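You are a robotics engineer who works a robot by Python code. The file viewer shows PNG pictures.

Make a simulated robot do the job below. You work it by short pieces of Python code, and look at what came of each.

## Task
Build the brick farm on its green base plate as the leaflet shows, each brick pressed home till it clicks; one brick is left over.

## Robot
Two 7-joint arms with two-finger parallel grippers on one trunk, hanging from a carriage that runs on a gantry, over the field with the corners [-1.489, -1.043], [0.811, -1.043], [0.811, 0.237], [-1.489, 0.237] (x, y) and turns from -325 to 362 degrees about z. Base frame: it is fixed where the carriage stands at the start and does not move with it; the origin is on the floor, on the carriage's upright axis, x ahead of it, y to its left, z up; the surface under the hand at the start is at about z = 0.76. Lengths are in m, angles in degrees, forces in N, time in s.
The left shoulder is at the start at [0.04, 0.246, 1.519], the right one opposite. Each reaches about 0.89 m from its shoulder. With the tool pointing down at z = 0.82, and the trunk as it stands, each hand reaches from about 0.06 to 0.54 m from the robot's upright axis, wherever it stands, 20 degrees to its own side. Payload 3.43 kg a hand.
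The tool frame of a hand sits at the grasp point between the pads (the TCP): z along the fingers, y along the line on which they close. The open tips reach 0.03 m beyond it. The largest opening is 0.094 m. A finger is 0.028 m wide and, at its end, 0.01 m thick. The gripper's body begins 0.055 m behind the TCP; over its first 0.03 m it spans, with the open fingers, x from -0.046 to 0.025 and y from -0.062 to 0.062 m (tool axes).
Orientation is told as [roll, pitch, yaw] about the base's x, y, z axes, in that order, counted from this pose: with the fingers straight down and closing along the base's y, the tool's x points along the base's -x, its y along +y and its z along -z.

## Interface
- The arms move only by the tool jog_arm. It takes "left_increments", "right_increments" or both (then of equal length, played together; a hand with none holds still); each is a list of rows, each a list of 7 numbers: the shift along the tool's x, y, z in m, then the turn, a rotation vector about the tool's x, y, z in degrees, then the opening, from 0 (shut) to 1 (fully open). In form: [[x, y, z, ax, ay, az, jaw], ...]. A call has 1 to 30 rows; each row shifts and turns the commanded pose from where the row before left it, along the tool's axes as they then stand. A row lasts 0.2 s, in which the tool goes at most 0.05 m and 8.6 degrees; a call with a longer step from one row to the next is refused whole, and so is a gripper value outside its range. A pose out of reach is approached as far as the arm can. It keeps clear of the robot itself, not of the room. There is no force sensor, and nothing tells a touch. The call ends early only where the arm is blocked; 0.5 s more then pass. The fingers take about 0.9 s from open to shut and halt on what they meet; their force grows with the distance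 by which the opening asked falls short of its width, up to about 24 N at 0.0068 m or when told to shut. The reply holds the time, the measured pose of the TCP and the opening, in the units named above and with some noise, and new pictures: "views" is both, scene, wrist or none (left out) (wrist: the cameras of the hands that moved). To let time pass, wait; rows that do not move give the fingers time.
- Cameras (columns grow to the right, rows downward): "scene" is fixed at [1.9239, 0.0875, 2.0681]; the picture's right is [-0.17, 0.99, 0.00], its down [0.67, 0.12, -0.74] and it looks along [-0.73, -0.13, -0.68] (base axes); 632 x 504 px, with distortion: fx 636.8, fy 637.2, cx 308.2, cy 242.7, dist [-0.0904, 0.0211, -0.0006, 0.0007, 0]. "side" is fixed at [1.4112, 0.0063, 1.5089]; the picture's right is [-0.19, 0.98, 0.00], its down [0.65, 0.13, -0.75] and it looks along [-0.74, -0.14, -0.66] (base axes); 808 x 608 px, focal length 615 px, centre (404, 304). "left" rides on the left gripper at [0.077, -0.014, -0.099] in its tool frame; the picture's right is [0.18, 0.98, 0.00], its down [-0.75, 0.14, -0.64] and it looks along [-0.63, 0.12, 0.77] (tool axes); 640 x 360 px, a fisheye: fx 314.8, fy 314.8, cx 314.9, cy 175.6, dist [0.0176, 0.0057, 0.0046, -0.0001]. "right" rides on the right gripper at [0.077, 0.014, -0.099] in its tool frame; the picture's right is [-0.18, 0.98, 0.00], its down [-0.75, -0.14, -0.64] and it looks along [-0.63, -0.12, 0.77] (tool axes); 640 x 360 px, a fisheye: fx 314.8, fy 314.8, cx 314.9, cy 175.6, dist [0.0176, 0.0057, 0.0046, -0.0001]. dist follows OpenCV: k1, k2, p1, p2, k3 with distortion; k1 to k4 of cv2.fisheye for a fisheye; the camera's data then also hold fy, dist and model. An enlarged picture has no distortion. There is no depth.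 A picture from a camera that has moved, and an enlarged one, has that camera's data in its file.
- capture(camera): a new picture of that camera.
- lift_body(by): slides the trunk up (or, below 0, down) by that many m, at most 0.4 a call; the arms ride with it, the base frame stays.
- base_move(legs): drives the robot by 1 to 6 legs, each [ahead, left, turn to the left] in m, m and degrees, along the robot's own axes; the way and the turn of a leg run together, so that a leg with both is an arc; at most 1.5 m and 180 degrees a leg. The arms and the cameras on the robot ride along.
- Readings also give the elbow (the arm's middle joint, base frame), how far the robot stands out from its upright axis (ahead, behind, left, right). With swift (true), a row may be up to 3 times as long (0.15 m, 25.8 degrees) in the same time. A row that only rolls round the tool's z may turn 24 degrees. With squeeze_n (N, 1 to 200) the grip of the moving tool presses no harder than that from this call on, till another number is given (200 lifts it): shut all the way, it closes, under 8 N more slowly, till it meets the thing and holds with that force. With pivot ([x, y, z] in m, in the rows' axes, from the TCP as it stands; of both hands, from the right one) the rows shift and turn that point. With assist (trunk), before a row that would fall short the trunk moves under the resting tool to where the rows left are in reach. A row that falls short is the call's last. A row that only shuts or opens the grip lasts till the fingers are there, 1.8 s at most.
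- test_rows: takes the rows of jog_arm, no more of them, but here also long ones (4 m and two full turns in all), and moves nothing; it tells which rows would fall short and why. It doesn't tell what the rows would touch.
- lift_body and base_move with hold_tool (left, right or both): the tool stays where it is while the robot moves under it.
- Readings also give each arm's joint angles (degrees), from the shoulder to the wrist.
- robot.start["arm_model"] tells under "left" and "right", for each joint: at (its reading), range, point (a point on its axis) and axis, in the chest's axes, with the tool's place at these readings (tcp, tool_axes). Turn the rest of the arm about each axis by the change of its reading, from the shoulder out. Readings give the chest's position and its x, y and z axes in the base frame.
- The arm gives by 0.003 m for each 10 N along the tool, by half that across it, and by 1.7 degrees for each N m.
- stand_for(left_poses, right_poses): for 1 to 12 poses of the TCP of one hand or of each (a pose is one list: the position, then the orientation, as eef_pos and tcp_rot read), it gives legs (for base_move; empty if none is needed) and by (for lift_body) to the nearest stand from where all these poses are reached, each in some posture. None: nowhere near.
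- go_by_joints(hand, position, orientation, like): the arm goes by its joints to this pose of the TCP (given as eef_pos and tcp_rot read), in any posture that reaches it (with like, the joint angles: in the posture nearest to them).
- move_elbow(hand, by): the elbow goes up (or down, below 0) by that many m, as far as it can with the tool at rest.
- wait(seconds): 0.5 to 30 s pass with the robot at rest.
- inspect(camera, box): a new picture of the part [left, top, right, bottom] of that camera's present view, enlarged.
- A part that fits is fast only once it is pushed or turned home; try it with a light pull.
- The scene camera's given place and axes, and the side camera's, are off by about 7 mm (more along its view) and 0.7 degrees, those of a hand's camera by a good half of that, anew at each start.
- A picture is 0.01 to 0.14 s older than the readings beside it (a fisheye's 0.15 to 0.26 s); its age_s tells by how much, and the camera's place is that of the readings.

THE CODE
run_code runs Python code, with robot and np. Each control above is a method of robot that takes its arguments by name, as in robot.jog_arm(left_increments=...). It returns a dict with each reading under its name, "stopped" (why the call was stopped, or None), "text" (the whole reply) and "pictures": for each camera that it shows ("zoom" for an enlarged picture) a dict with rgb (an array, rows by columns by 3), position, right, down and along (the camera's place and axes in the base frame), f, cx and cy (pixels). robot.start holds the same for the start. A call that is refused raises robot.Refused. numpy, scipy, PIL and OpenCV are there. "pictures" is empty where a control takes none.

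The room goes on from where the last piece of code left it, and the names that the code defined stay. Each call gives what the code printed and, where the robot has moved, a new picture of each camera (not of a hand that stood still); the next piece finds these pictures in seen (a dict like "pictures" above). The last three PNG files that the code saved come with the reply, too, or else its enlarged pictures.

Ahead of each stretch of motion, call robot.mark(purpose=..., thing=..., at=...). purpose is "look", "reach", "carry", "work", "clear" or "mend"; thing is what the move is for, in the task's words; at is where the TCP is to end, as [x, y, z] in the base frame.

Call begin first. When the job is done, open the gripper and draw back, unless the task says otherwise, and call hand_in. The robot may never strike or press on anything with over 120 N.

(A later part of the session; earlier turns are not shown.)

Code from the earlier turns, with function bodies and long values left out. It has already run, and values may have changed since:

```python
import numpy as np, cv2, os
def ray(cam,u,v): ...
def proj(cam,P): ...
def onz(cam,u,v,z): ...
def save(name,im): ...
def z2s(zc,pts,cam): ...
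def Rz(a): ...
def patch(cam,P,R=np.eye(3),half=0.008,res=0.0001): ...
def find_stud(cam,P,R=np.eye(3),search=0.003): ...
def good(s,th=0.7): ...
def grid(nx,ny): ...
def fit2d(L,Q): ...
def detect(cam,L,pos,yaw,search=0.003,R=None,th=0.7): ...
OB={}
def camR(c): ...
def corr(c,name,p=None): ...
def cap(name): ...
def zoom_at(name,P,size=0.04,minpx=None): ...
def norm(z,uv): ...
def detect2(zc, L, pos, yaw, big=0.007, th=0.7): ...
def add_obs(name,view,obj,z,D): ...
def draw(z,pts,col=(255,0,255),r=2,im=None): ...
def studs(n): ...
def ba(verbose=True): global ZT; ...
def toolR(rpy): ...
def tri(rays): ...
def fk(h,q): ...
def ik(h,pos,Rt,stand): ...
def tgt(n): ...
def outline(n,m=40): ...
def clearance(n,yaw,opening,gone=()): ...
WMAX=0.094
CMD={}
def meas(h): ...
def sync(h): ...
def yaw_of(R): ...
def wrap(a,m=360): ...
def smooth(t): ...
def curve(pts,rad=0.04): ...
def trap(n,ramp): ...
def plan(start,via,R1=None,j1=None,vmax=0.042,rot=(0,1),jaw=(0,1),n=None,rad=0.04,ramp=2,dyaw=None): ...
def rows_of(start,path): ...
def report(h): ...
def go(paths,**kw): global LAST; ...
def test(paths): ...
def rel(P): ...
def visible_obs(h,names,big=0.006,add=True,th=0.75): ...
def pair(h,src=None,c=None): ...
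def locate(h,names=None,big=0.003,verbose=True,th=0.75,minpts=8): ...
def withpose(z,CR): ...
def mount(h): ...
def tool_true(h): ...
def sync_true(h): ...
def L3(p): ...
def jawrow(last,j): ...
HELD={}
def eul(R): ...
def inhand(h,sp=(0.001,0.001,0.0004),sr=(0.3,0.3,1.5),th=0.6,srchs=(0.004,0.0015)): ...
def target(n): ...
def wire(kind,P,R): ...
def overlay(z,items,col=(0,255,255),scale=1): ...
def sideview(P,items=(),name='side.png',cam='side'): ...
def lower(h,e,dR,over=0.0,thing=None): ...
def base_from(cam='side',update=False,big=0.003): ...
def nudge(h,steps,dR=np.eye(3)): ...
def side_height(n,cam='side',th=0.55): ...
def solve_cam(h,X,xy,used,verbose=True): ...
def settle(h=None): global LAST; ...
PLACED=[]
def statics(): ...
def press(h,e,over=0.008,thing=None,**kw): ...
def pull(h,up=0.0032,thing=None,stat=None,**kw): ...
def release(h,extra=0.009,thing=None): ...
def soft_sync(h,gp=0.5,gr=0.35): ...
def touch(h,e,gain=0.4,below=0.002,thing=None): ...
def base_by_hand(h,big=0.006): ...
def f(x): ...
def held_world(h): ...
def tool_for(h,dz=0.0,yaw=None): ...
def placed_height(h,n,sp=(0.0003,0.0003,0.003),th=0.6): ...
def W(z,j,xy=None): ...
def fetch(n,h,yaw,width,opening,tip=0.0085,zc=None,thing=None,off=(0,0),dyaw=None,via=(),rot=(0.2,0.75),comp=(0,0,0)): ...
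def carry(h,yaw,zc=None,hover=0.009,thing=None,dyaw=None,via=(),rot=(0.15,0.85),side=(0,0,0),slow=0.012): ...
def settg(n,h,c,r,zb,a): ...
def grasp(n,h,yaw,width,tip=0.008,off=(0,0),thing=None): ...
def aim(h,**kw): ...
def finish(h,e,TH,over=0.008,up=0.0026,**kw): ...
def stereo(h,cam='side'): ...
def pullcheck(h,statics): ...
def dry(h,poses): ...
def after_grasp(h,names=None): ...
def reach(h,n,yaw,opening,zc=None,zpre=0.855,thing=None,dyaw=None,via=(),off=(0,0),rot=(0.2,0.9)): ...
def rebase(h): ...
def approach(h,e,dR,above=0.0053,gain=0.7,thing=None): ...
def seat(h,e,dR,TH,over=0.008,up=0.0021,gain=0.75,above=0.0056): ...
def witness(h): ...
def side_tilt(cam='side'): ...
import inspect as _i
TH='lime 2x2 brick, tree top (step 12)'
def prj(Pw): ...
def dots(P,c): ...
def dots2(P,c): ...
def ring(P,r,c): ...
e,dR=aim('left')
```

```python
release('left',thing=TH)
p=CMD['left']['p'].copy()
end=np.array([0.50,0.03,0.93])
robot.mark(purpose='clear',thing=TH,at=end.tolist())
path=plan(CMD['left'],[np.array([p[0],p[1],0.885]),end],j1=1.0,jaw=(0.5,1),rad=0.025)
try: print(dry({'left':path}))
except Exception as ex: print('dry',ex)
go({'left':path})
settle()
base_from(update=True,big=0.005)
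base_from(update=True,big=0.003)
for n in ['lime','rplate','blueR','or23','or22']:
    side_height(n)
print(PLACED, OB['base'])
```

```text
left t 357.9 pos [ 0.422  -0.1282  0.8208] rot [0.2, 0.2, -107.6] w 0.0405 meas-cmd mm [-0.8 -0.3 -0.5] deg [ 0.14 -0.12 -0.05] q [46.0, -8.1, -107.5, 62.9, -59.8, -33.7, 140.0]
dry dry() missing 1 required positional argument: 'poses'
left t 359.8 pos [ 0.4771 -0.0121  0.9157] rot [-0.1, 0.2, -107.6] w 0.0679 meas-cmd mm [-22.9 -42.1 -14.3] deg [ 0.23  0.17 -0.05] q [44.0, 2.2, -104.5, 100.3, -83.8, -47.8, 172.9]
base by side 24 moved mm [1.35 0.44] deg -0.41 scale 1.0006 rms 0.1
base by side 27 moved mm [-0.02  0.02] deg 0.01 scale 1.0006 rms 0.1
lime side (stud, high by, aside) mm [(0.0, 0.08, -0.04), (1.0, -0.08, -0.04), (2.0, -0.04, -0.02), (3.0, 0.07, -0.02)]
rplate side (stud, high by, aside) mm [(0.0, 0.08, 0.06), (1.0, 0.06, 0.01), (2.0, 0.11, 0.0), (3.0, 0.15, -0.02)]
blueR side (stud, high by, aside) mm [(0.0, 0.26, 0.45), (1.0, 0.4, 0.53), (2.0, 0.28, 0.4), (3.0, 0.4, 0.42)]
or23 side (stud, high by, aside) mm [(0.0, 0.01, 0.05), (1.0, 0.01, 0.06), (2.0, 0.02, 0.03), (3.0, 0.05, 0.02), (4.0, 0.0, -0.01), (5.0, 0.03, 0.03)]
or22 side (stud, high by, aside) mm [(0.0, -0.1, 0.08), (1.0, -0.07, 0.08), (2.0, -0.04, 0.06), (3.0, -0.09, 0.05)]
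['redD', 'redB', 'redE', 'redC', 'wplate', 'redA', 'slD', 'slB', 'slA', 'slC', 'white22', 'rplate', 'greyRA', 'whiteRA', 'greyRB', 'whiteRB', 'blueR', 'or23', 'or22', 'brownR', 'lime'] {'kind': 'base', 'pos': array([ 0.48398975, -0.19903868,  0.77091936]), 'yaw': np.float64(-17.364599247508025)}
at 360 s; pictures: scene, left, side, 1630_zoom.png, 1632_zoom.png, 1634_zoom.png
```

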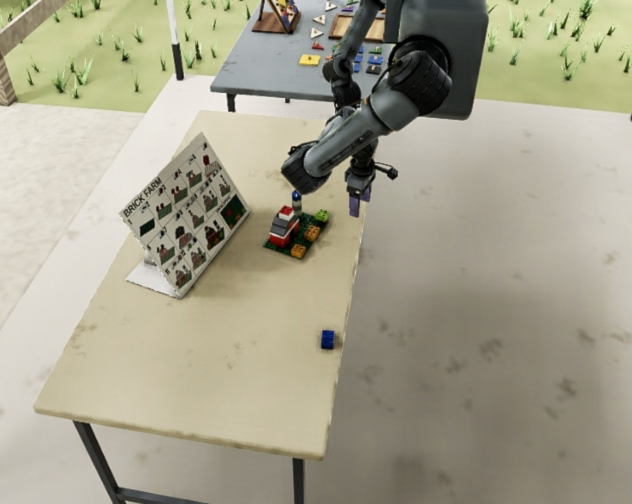

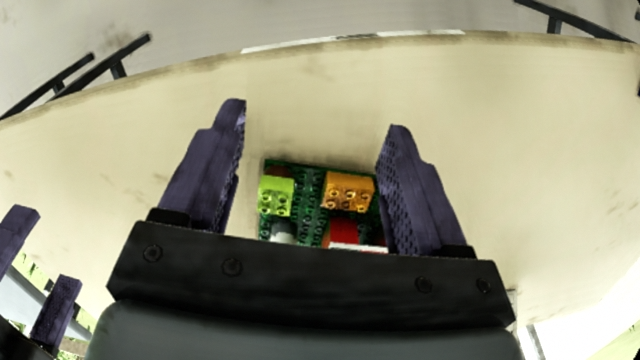

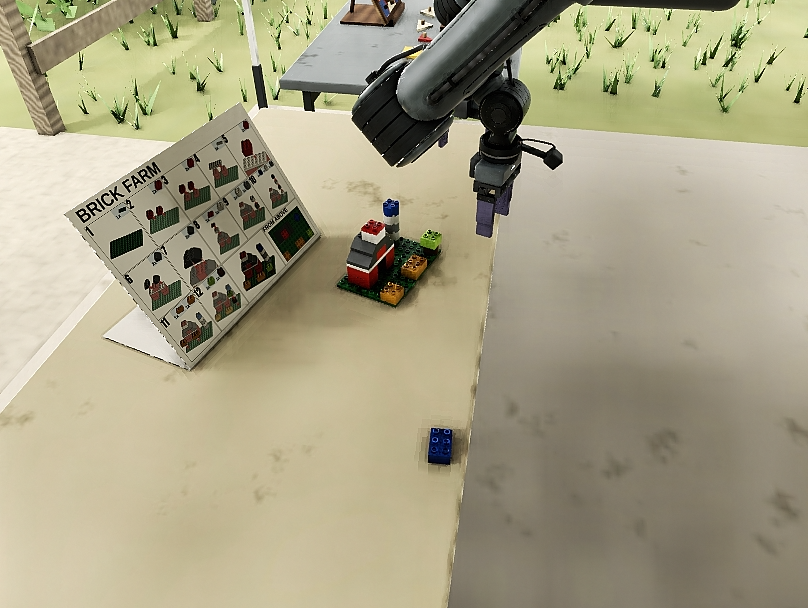

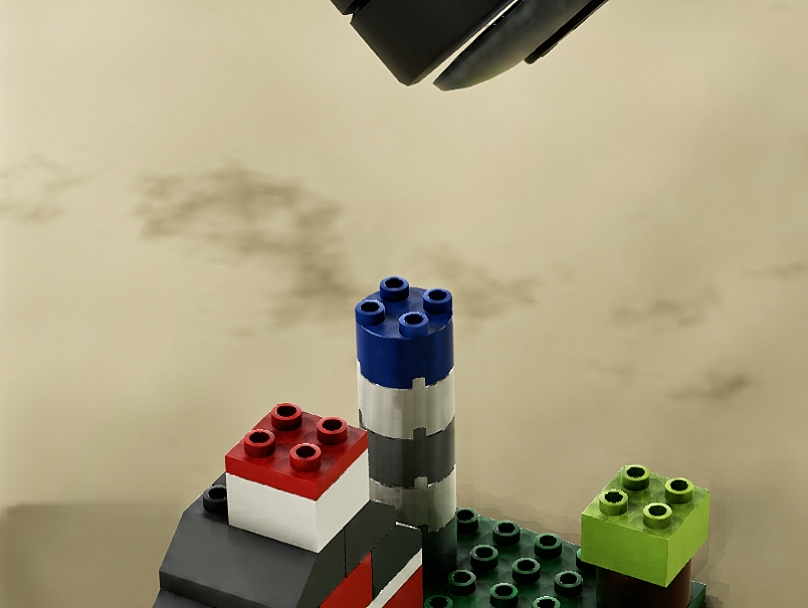

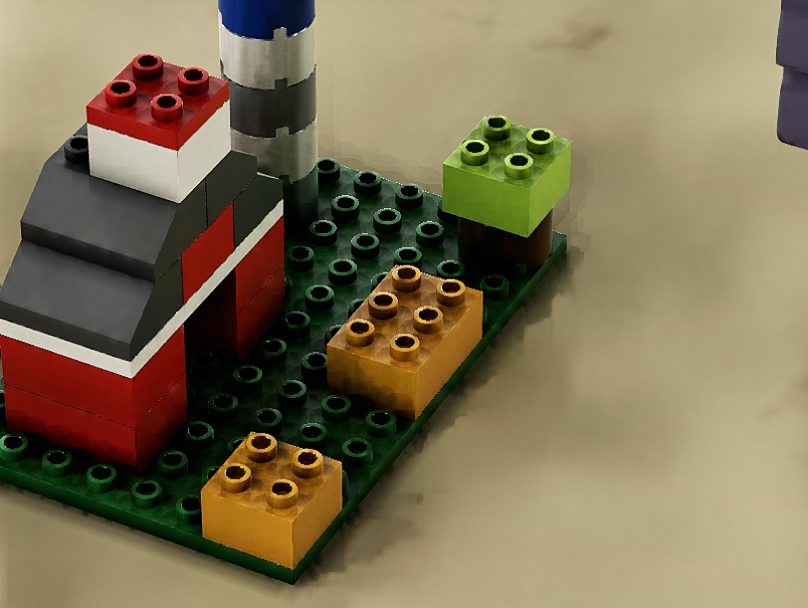

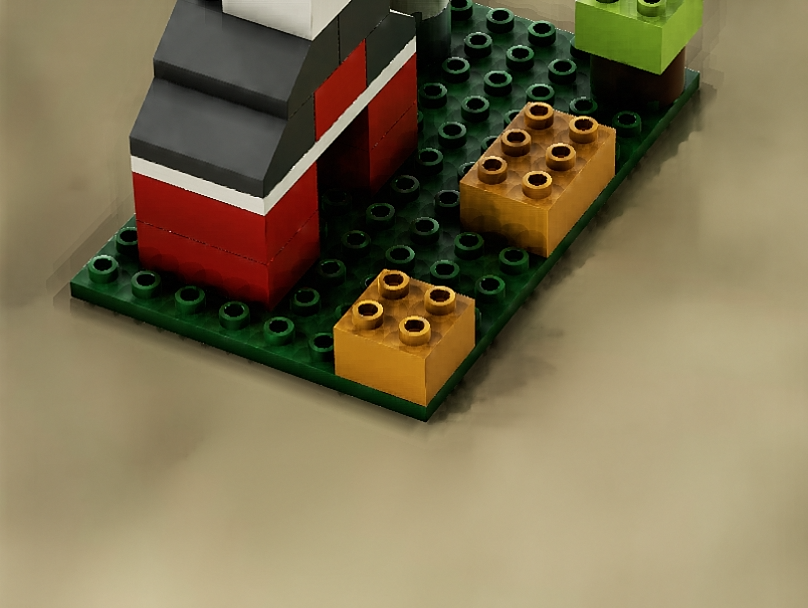

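```python
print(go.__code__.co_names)
for k in ('LAST','last','RES'):
    if k in globals():
        v=globals()[k]
        try: print(k, v.get('stopped') if hasattr(v,'get') else None, (v.get('text') if hasattr(v,'get') else str(v))[:900])
        except Exception as ex: print(k,ex, list(v.keys()) if hasattr(v,'keys') else '')
print(robot.start['arm_model']['left'])
r=robot.inspect(camera='side',box=[320,185,480,315])
r2=robot.inspect(camera='scene',box=[110,120,380,360])
r3=robot.inspect(camera='left',box=[240,140,410,260])
```

```text
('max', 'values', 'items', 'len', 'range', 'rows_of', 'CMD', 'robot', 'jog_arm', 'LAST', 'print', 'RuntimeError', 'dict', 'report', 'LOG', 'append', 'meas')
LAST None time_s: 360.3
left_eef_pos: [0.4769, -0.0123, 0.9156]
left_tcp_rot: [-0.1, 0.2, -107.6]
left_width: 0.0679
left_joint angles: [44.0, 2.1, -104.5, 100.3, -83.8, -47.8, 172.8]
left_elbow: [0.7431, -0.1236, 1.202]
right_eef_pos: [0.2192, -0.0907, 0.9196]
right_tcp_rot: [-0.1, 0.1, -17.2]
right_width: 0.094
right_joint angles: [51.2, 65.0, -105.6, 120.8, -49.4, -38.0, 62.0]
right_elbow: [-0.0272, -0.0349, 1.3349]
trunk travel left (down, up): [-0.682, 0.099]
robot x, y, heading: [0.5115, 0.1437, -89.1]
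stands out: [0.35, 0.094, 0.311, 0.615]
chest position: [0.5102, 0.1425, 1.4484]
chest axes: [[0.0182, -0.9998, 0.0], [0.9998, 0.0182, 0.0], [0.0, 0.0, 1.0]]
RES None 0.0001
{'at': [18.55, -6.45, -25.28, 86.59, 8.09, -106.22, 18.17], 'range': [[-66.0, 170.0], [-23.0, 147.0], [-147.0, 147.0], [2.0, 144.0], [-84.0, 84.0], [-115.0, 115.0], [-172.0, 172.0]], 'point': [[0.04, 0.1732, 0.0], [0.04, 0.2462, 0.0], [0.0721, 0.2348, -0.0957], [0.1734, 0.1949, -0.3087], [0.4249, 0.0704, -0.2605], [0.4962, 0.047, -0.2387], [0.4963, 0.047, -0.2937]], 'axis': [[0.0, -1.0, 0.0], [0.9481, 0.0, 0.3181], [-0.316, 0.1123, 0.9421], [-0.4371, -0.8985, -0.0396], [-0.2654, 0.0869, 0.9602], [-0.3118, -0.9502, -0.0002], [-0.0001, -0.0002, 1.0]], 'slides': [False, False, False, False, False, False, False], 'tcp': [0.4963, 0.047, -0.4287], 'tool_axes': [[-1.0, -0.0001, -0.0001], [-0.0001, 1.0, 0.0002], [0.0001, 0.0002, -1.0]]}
at 360 s; pictures: 1636_zoom.png, 1637_zoom.png, 1638_zoom.png
```

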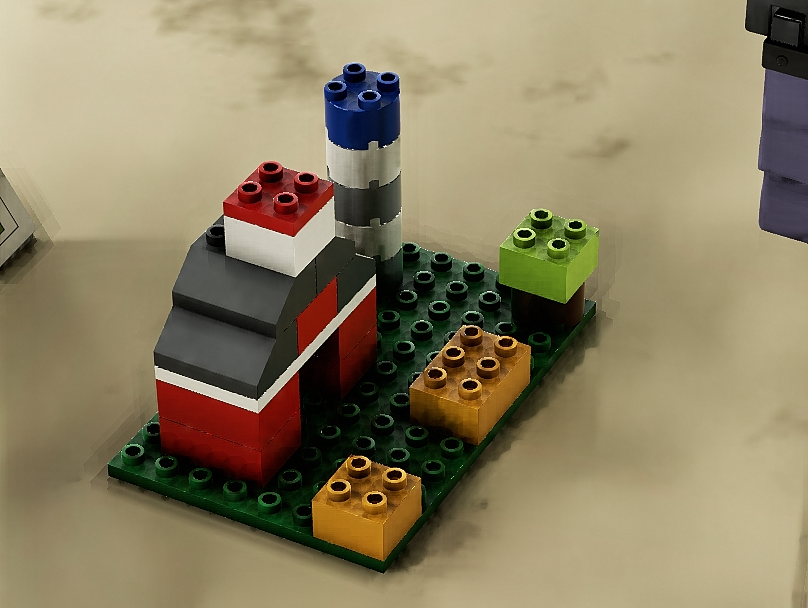

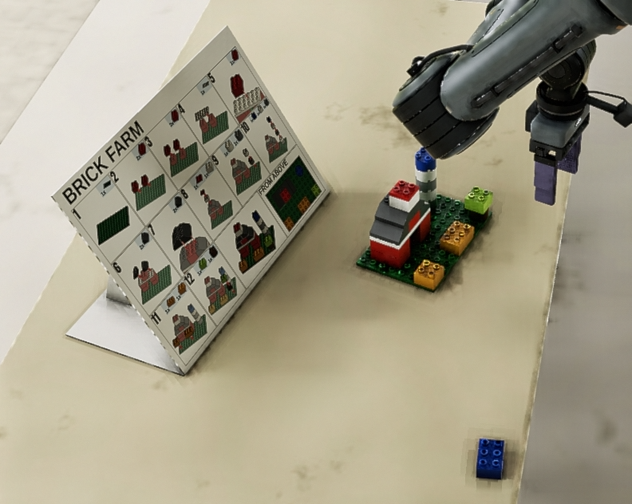

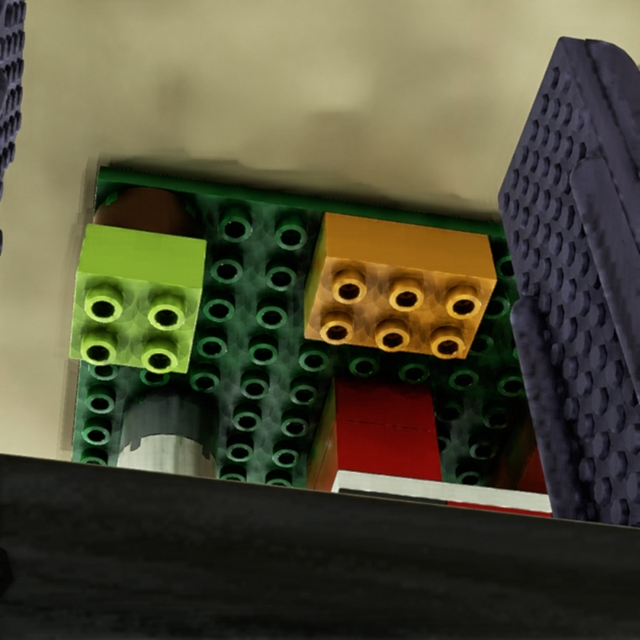

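Request:
hand_in()

```text
Handed in.
```

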